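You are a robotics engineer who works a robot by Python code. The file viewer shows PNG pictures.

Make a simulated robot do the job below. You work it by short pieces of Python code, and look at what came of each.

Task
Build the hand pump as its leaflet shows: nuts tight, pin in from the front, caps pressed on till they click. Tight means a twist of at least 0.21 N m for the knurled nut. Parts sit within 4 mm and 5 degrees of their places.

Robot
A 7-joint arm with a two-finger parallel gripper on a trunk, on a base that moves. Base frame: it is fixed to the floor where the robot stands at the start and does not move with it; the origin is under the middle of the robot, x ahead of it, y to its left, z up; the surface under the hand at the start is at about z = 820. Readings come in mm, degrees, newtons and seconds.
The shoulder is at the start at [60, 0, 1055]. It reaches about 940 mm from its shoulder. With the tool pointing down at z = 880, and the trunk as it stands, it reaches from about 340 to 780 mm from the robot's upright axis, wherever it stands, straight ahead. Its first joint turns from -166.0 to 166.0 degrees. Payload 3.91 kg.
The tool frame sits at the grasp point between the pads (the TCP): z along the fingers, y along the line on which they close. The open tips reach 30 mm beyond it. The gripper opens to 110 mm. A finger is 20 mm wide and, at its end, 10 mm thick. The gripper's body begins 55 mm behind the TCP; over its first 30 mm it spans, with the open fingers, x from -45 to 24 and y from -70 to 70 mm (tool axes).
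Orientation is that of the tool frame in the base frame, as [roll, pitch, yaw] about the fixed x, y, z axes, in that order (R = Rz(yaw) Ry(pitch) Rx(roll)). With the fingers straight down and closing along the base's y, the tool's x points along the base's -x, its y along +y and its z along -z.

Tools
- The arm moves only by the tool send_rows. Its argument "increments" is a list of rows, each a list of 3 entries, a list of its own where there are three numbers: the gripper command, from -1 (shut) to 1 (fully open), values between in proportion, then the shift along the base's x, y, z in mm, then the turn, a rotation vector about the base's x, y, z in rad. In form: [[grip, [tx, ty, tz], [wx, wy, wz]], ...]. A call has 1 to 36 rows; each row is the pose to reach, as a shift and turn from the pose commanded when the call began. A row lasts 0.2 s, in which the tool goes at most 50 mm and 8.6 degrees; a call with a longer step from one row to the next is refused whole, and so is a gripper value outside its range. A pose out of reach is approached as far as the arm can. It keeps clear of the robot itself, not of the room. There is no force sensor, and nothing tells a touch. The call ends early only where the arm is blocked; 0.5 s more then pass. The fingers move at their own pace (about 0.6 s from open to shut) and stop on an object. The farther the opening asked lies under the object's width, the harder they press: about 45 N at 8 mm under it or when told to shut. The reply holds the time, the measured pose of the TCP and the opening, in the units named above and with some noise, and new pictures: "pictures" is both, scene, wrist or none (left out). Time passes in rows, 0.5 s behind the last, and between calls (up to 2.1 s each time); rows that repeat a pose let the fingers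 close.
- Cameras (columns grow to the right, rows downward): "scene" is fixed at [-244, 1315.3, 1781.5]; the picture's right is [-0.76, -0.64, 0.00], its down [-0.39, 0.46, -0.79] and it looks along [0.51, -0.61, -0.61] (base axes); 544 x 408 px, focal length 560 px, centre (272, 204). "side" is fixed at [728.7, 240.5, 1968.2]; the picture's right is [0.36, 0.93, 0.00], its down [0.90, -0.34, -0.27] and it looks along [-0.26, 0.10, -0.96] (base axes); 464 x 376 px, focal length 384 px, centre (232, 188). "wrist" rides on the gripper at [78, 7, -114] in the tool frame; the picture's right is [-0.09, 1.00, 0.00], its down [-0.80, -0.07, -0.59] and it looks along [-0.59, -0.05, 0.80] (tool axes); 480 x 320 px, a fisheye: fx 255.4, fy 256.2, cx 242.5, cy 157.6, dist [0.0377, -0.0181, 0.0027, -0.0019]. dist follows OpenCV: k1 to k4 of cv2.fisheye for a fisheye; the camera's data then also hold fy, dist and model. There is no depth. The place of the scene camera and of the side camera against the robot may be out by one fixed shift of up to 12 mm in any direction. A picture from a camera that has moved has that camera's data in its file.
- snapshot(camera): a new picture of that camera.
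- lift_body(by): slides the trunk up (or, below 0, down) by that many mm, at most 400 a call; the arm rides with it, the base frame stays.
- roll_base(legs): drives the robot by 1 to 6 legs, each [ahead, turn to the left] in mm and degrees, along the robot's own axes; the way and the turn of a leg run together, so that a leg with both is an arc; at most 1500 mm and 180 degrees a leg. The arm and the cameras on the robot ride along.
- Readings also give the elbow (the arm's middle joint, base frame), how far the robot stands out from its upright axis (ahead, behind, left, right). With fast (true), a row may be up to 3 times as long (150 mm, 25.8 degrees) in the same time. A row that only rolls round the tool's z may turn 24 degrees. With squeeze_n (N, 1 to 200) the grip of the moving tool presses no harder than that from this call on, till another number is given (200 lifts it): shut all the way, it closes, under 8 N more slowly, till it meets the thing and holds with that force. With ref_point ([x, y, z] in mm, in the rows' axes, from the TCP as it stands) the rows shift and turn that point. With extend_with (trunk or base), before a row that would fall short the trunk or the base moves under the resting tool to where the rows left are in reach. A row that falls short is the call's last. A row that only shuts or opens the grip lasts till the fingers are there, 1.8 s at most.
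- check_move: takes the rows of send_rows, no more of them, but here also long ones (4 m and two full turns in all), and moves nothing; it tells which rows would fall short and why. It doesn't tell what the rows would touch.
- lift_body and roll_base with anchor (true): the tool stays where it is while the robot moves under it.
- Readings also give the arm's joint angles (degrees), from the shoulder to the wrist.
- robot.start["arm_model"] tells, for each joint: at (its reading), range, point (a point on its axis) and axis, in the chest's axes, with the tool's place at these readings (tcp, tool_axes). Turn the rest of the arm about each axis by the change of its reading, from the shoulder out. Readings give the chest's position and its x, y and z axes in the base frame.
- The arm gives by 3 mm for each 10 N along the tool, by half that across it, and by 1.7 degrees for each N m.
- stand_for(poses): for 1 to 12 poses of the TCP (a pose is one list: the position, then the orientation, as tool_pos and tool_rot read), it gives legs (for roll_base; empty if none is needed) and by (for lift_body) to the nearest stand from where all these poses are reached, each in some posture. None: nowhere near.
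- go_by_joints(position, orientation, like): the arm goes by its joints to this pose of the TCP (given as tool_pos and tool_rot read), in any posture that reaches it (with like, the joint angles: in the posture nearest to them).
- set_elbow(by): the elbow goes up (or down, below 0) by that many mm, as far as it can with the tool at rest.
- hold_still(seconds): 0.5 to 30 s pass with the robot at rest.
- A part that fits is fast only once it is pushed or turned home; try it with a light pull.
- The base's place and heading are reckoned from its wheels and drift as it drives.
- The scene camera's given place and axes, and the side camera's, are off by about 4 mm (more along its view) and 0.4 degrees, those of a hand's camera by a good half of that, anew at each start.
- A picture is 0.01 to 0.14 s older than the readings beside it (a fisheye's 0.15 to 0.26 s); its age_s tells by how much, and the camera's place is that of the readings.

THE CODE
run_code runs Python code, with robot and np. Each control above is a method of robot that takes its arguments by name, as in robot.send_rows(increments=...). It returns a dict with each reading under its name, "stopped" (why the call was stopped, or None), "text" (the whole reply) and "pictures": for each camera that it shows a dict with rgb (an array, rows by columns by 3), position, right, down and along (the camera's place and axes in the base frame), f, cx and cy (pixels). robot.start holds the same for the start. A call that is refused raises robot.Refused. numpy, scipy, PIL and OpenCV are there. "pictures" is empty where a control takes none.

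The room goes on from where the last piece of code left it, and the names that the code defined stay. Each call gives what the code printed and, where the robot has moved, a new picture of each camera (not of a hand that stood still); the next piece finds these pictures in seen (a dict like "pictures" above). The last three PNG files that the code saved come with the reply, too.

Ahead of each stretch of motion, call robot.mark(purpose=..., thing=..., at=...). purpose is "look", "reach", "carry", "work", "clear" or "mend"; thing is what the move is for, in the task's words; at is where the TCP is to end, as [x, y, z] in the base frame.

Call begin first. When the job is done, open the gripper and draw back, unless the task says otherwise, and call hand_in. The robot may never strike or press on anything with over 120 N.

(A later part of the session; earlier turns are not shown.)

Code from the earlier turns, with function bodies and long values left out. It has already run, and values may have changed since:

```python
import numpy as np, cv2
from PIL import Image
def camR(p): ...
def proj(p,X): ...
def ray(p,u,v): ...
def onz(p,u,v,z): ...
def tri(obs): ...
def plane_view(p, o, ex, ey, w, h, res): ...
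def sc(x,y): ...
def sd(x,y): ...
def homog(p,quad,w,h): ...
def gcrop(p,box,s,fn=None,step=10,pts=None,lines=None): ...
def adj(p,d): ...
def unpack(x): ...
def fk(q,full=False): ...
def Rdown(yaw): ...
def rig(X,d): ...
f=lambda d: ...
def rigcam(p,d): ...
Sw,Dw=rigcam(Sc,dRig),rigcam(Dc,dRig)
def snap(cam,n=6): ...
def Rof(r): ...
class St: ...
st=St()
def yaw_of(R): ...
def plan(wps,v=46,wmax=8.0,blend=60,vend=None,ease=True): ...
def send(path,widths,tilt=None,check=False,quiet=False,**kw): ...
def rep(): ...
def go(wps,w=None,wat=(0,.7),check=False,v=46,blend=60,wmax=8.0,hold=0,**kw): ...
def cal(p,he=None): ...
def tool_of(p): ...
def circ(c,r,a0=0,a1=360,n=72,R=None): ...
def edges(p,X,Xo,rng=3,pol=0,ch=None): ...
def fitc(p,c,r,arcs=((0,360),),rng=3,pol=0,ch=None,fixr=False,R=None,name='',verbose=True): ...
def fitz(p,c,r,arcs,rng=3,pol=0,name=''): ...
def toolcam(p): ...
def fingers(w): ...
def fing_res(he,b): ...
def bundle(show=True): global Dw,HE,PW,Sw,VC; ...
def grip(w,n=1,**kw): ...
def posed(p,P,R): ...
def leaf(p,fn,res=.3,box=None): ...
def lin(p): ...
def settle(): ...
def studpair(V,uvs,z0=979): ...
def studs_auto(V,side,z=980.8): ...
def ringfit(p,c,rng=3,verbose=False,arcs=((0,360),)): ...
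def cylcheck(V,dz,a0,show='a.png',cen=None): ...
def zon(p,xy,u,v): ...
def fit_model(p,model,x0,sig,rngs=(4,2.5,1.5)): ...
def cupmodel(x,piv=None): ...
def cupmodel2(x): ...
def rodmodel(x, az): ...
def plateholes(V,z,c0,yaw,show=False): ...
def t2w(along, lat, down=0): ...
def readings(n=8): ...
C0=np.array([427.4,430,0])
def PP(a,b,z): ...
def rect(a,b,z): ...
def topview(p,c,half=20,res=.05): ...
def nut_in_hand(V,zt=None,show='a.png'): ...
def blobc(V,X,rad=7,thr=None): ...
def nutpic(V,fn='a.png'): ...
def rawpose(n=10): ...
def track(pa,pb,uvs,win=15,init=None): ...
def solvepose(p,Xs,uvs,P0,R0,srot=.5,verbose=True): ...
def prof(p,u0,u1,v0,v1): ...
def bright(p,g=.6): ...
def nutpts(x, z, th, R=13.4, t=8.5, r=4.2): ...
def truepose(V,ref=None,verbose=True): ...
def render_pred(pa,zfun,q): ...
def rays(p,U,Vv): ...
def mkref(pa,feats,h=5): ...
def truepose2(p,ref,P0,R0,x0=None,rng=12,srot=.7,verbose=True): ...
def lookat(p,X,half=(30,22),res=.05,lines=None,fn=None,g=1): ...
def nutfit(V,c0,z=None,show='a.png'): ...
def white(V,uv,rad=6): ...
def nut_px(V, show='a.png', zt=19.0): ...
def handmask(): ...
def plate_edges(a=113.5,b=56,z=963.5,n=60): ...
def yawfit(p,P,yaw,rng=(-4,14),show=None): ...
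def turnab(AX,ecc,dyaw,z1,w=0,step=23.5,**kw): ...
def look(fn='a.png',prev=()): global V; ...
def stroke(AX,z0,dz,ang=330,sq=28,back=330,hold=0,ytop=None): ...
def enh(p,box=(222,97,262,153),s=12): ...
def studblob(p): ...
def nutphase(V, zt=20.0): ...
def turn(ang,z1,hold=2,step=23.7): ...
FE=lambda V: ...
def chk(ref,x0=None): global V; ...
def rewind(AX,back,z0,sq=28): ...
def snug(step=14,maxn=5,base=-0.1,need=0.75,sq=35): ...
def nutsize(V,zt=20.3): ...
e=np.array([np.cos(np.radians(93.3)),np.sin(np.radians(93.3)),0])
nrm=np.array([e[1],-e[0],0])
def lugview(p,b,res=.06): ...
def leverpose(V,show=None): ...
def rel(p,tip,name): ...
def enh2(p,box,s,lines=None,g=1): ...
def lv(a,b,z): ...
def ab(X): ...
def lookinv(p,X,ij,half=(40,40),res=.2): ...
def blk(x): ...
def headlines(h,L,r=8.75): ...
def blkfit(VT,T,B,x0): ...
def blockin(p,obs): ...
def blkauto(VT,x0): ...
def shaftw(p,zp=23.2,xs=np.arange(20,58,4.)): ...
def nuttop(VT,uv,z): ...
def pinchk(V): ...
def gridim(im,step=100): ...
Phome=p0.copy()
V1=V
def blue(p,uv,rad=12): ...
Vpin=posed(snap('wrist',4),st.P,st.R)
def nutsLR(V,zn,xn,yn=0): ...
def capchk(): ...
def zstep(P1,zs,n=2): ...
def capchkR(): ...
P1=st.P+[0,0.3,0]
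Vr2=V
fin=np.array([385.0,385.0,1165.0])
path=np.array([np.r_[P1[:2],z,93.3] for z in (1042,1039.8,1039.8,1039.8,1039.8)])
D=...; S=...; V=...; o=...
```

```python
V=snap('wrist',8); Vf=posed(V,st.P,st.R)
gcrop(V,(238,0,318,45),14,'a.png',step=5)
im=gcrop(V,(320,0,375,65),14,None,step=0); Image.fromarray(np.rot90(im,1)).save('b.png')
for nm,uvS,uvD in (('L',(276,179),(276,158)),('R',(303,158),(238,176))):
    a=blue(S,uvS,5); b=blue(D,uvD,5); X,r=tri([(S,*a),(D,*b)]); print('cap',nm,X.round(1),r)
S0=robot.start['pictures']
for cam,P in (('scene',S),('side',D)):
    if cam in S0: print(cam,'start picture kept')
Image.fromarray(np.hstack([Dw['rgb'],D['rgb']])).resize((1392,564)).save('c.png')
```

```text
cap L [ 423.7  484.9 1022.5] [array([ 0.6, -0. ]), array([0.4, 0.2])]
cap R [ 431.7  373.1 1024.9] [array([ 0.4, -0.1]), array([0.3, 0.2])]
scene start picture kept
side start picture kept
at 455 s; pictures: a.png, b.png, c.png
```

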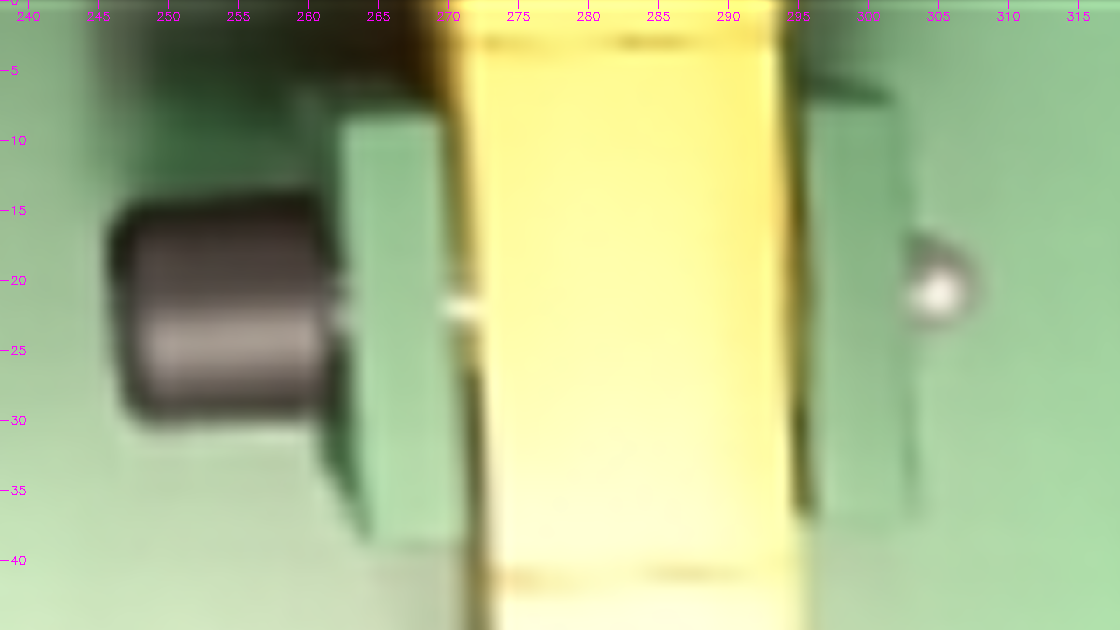

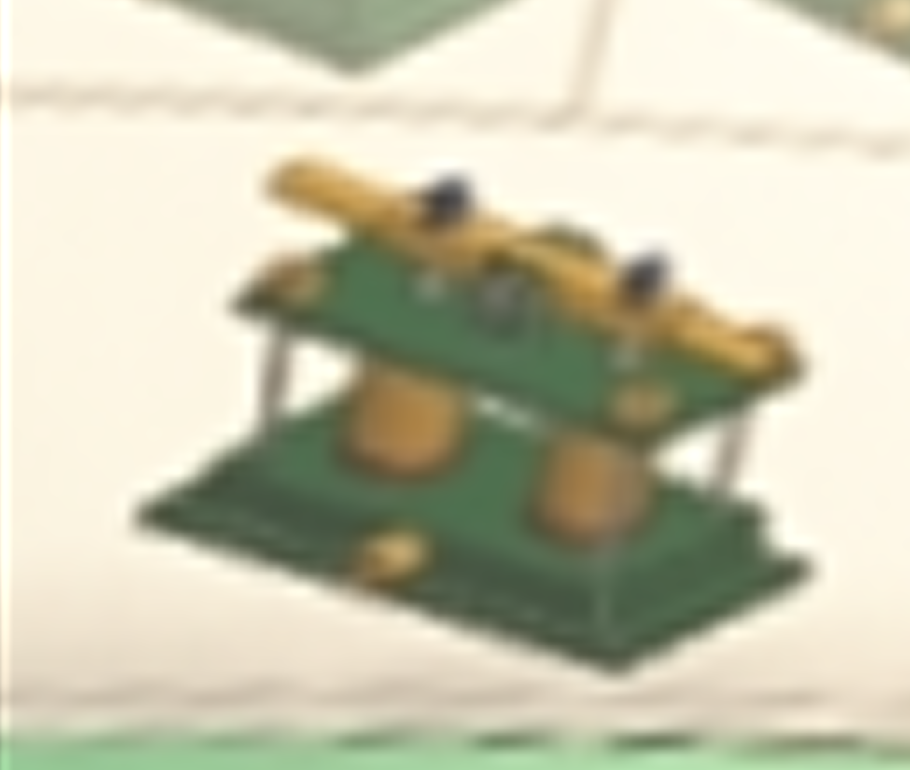

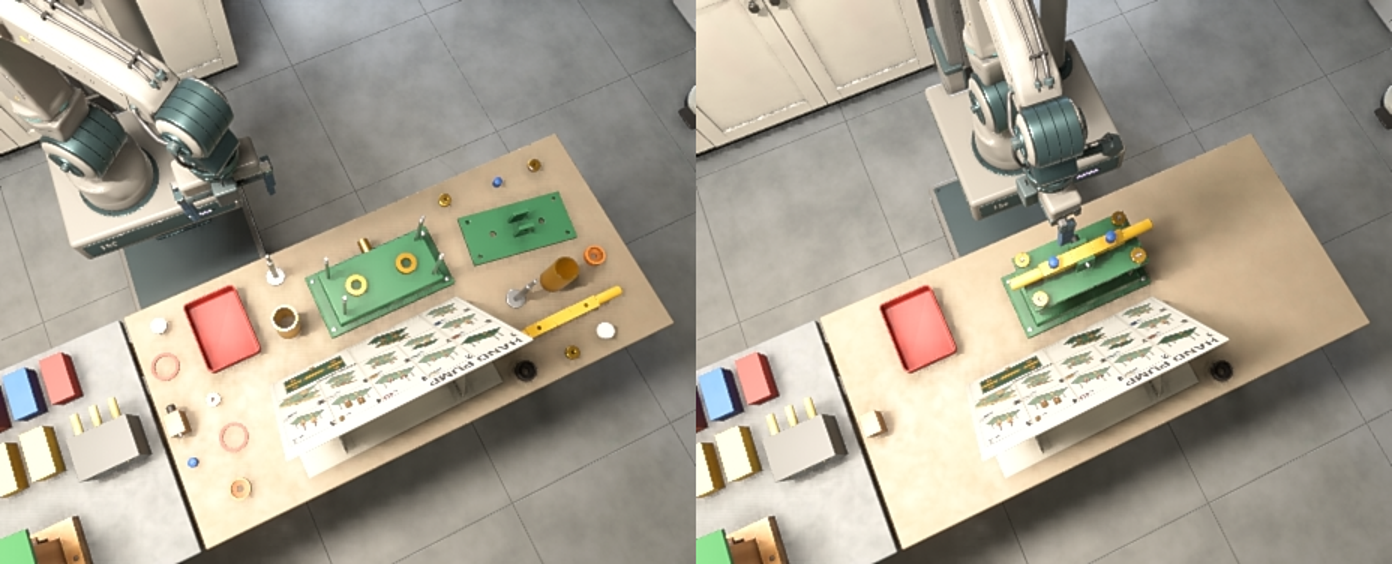

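```python
def ab(X): return np.array([(X-C0p)@e,(X-C0p)@nrm]).round(1)
C0p=np.r_[np.asarray(C0)[:2],0]
print('final: head underside',ab(onz(Vf,260.8,22,1005)),'head end',ab(onz(Vf,247.6,23,1005)),'front lug face',ab(onz(Vf,263.0,22,1010.5)),'back lug face',ab(onz(Vf,303,21,1010.5)),'tip',ab(onz(Vf,308,20.5,997)))
Vr=posed(Vr2,np.array([430.7,375.07,1043.07]),st.R)
print('close: head end',ab(onz(Vr,171.5,34,1005)),'front lug face',ab(onz(Vr,197.3,34,1010.5)),'back lug face',ab(onz(Vr,270,25,1010.5)),'tip',ab(onz(Vr,281.3,25,997)))
Vp=posed(V1,Phome+nrm*1.1,Rdown(3.3))
print('pressed: back lug face',ab(onz(Vp,233,42.7,1010.5)),'tip',ab(onz(Vp,232.5,22.3,997)))
```

```text
final: head underside [  1.  -22.2] head end [  0.9 -35.7] front lug face [  1.5 -20.3] back lug face [ 1.  20.4] tip [-0.1 28.8]
close: head end [  2.2 -36.1] front lug face [  0.6 -19.9] back lug face [ 1.8 20.5] tip [-0.3 28.6]
pressed: back lug face [ 0.8 21.7] tip [ 0.7 30. ]
at 455 s; pictures: none, as the robot has not moved
```

```python
VT=posed(V1,np.zeros(3),np.eye(3))
zl=1020.7-1010.5
print('pressed, tool x: front lug face',onz(VT,240,117.3,zl)[0].round(2),'front lug inner',onz(VT,240,104.2,zl)[0].round(2),'back lug face',onz(VT,233,42.7,zl)[0].round(2))
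for za in (22.5,23.7,25):
    print(za,'head end',onz(VT,241,133.7,za-8.2)[0].round(2),'underside top edge',onz(VT,241,113,za-8.2)[0].round(2),'shaft root',onz(VT,240,108.5,za-3.75)[0].round(2),'underside low edge',onz(VT,240,100.3,za+8.2)[0].round(2),'tip',onz(VT,232.5,22.3,za)[0].round(2))
for z in (26,28,30): print('finger front edge z',z,onz(VT,265,104.3,z).round(2),onz(VT,218,108,z).round(2))
gcrop(V1,(200,95,285,145),12,'a.png',step=5)
im=np.array(Image.open('a.png')).astype(float); Image.fromarray(np.clip(255*(im/255)**.5,0,255).astype(np.uint8)).save('a.png')
gcrop(Vpin,(200,95,285,145),12,'b.png',step=5)
im=np.array(Image.open('b.png')).astype(float); Image.fromarray(np.clip(255*(im/255)**.5,0,255).astype(np.uint8)).save('b.png')
S=snap('scene',24); lookat(S,np.array([400,428.5,997.]),half=(25,25),res=.06,fn='c.png')
```

```text
pressed, tool x: front lug face 12.16 front lug inner 19.93 back lug face 52.62
22.5 head end -0.73 underside top edge 12.66 shaft root 13.33 underside low edge 13.15 tip 61.05
23.7 head end -1.45 underside top edge 12.06 shaft root 12.76 underside low edge 12.62 tip 60.91
25 head end -2.24 underside top edge 11.41 shaft root 12.14 underside low edge 12.05 tip 60.77
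finger front edge z 26 [11.41 14.78 26.  ] [ 11.43 -13.43  26.  ]
finger front edge z 28 [10.48 14.89 28.  ] [ 10.49 -13.73  28.  ]
finger front edge z 30 [ 9.55 15.   30.  ] [  9.56 -14.02  30.  ]
at 455 s; pictures: a.png, b.png, c.png
```

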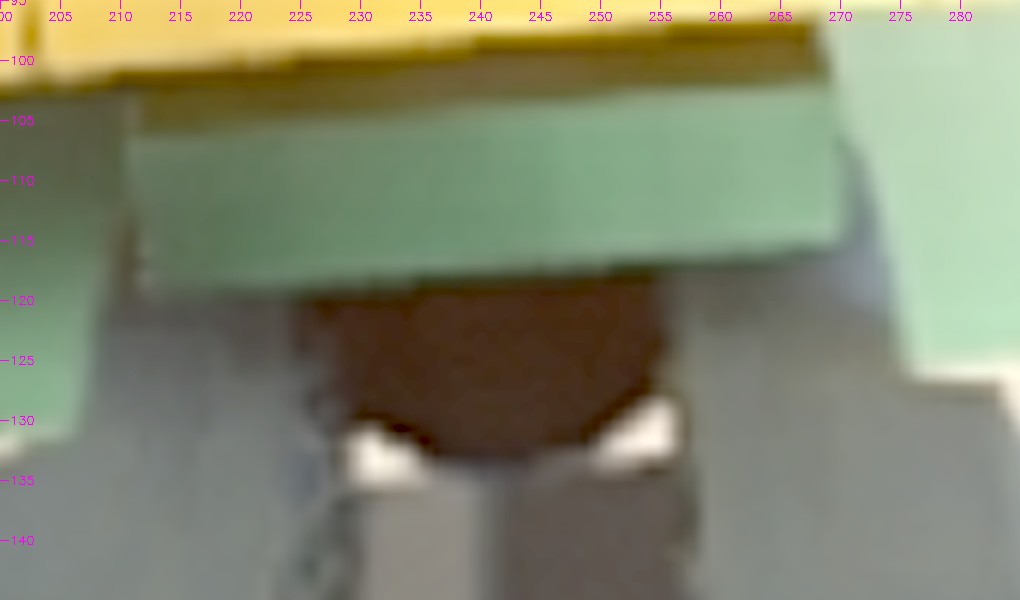

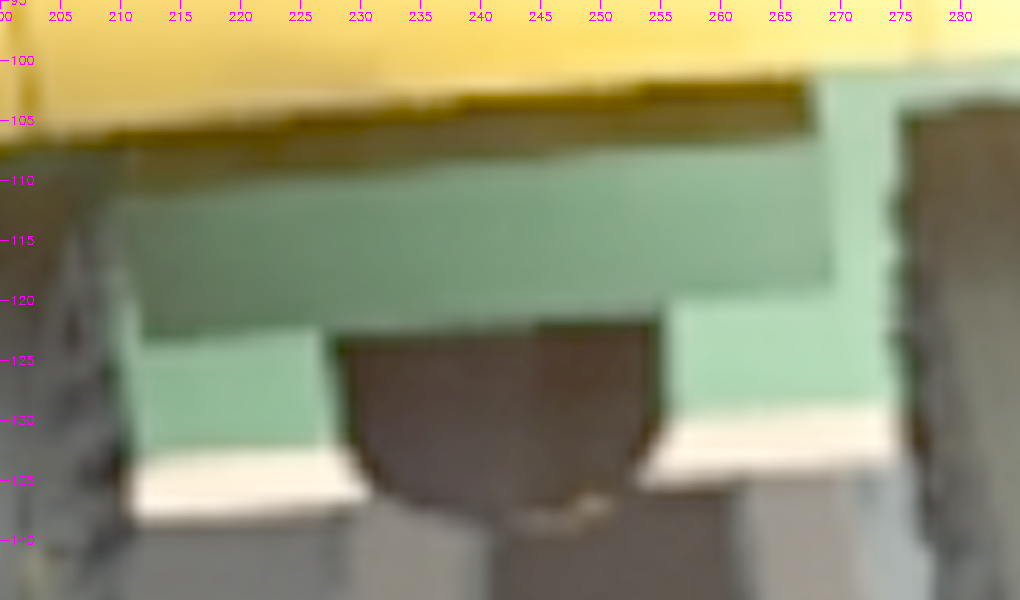

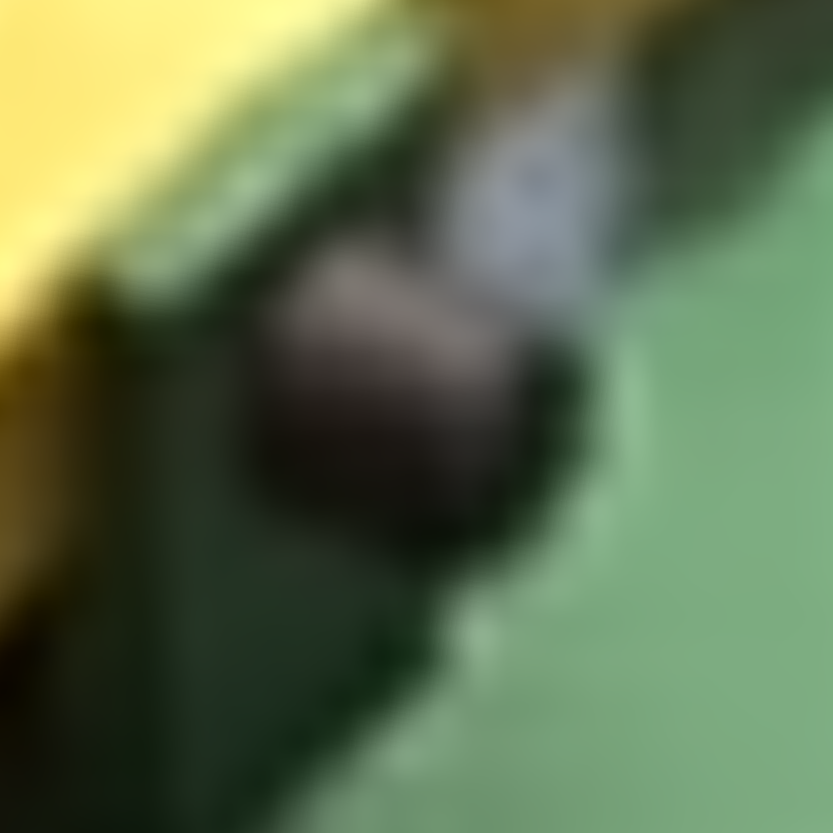

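```python
pp=lambda a,b,z: np.r_[(C0p+e*a+nrm*b)[:2],z]
print(pp(0.7,-53,1020))
robot.mark(purpose='reach',thing='pin',at=[float(a) for a in pp(1.2,-52,1020)])
o=go([(pp(1.2,-54,1075),93.3),(pp(1.2,-52,1020),93.3)],w=0,v=24,blend=30,hold=2)
V=snap('wrist',4); Vn0=V
gcrop(V,(205,75,385,165),6,'a.png',step=10)
```

```text
[ 374.45  427.65 1020.  ]
t 457.5 tcp [375.2, 425.9, 1020.3] err [-0.2 -2.3  0.3] roterr [-0.2 -0.1 -0.1] yaw 93.3 w 0.0 q [-6.7, -8.1, -3.0, 141.3, -0.9, 46.7, 91.7] chest z 1056.0
at 457 s; pictures: scene, wrist, side, a.png
```

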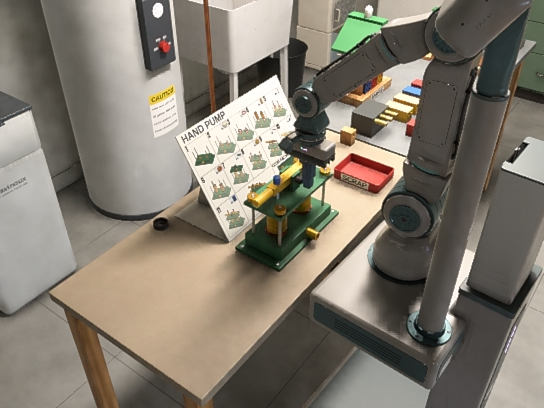

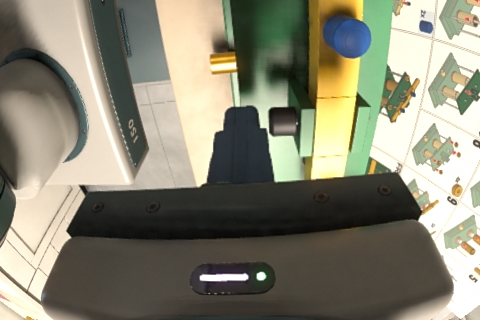

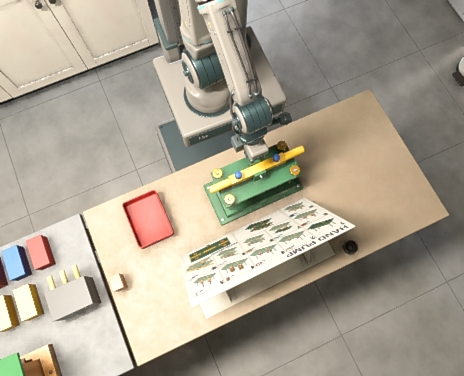

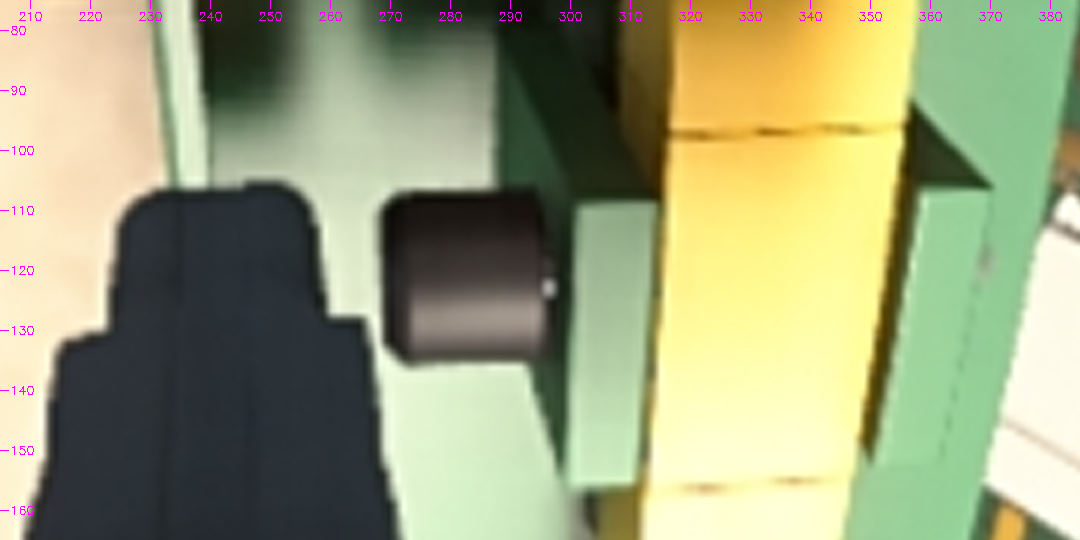

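```python
VT=posed(Vn0,np.zeros(3),np.eye(3))
print('head end',onz(VT,268.5,121,23).round(1),'head end top',onz(VT,272.5,126,15).round(1),'underside',onz(VT,295.6,126,15).round(1),'lug',onz(VT,300.3,132,9.5).round(1),'finger',onz(VT,258,120,18).round(1))
p0=st.P.copy(); n3=np.r_[nrm[:2],0]
robot.mark(purpose='work',thing='pin',at=[float(a) for a in p0+n3*8])
path=np.array([np.r_[p0+n3*s,93.3] for s in (4,7,10,12,12,12)])
o=send(path,[0]*6)
V=snap('wrist',4); Vn1=V
gcrop(V,(205,75,385,165),6,'a.png',step=10)
```

```text
head end [ 1.6 16.3 23. ] head end top [ 2.5 17.9 15. ] underside [ 1.5 31.5 15. ] lug [ 0.6 33.3  9.5] finger [ 5.5  9.9 18. ]
t 458.7 tcp [382.9, 426.9, 1020.3] err [-4.5 -2.   0.3] roterr [-0.3  0.5 -0.3] yaw 93.3 w 0.0 q [-6.7, -6.5, -2.9, 139.7, -0.8, 47.3, 91.8] chest z 1055.4
at 459 s; pictures: scene, wrist, side, a.png
```

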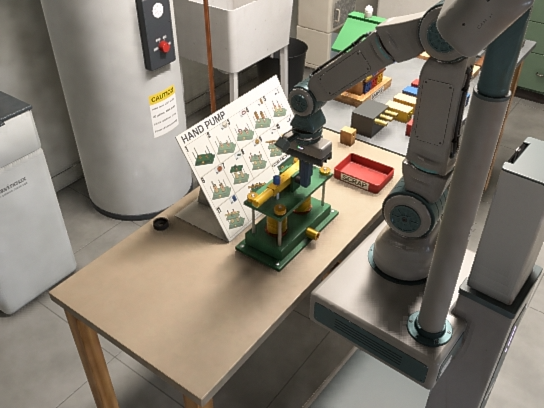

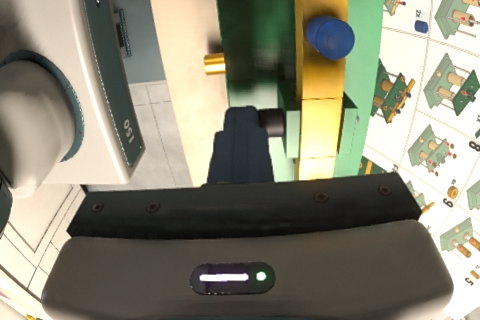

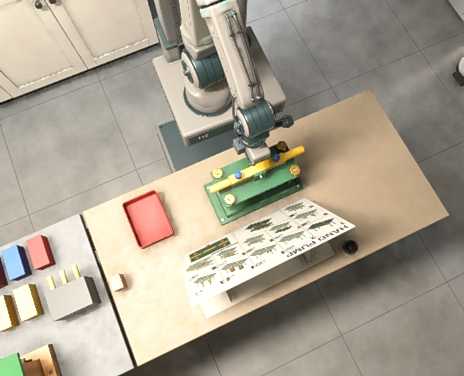

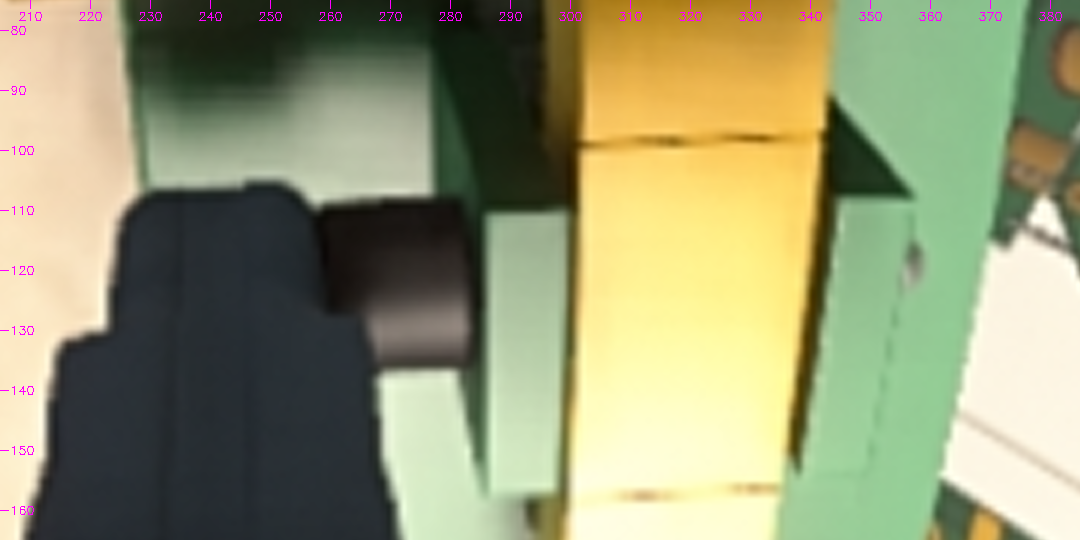

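```python
VT=posed(Vn1,np.zeros(3),np.eye(3))
print('underside',onz(VT,283.3,128,15).round(1),'lug',onz(VT,285.9,133,9.5).round(1))
fin=pp(1.2,-58,1150)
robot.mark(purpose='clear',thing='pin',at=[float(a) for a in fin])
o=go([(pp(1.2,-56,1022),93.3),(pp(1.2,-58,1080),93.3),(fin,93.3)],w=100,wat=(0.6,1),v=30,blend=[8,20],hold=3)
V=snap('wrist',6); gcrop(V,(225,10,345,130),8,'a.png',step=10)
S=snap('scene',16); lookat(S,np.array([427,430,925.]),half=(170,150),res=.3,fn='b.png')
```

```text
underside [ 0.7 24.2 15. ] lug [ 0.6 25.   9.5]
t 460.8 tcp [368.0, 425.5, 1150.6] err [-1.4 -2.4  0.6] roterr [-0.2 -0.5  0. ] yaw 93.3 w 99.9 q [-8.1, -19.0, -3.2, 126.7, -1.4, 71.8, 92.7] chest z 1055.6
at 461 s; pictures: scene, wrist, side, a.png, b.png
```

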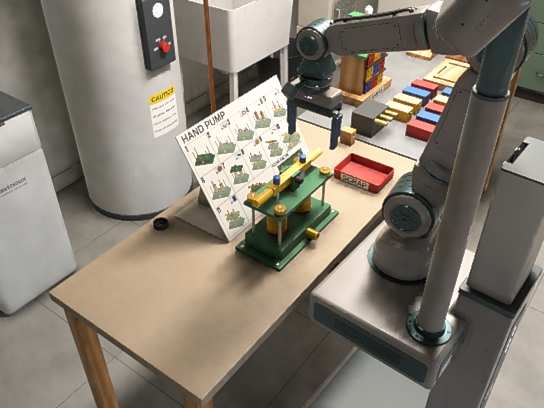

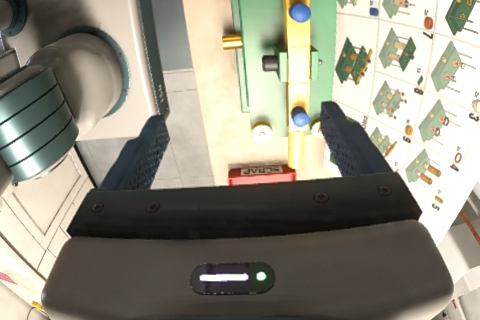

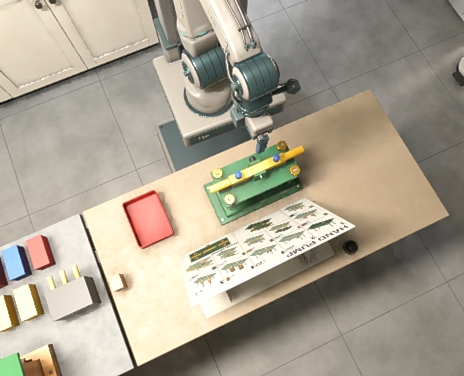

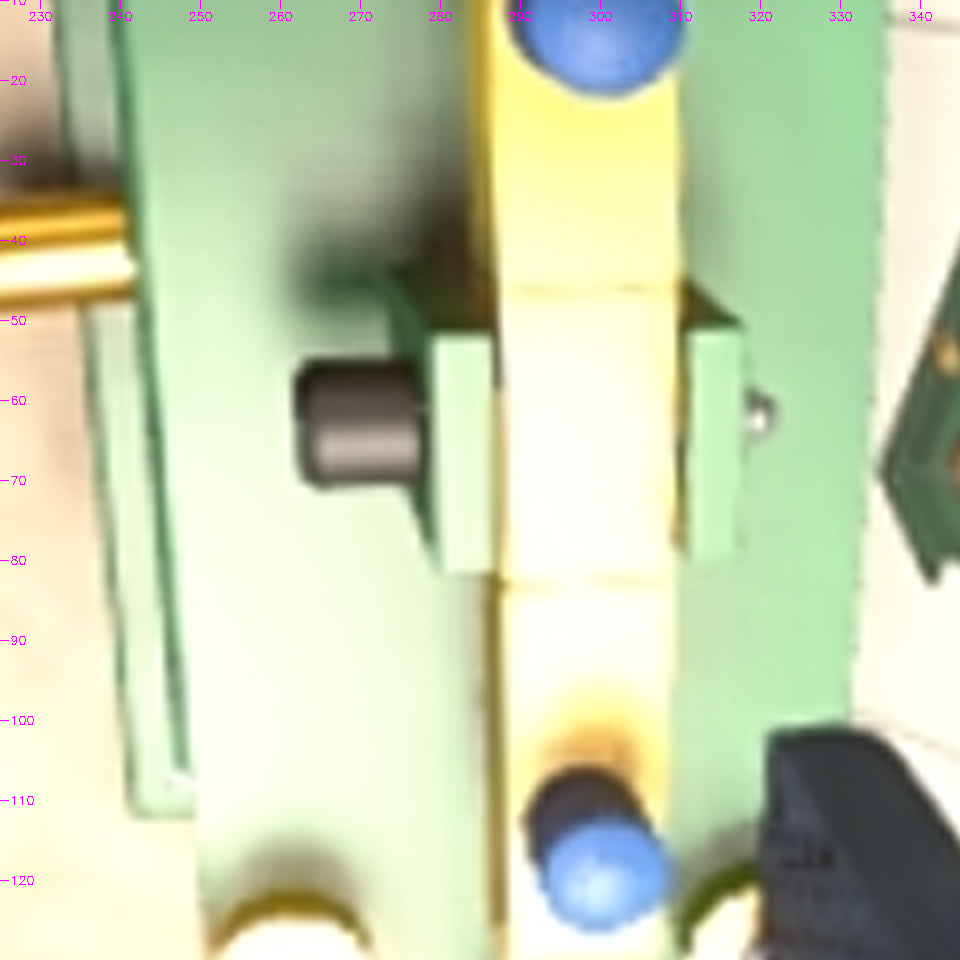

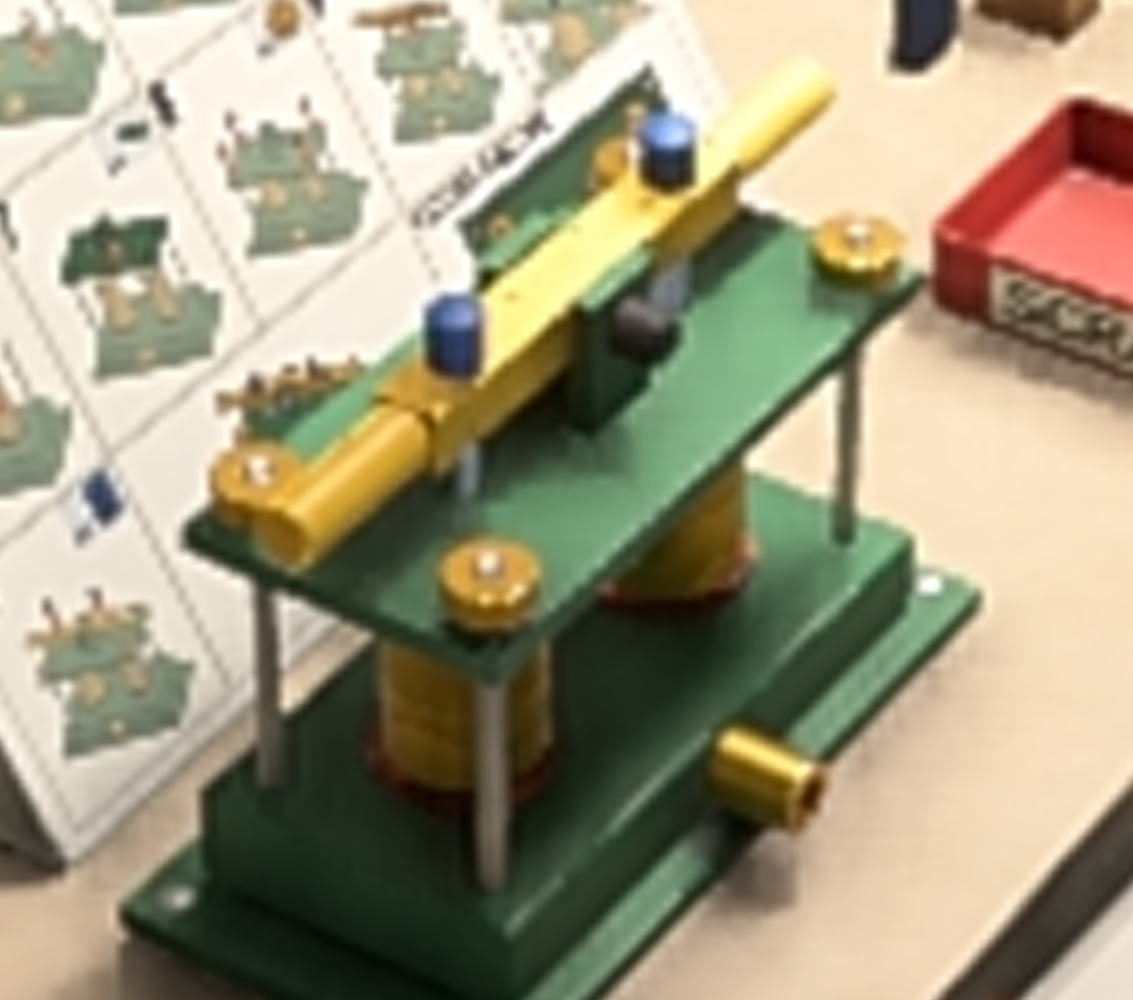

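Request:
hand_in()

```text
Handed in.
```

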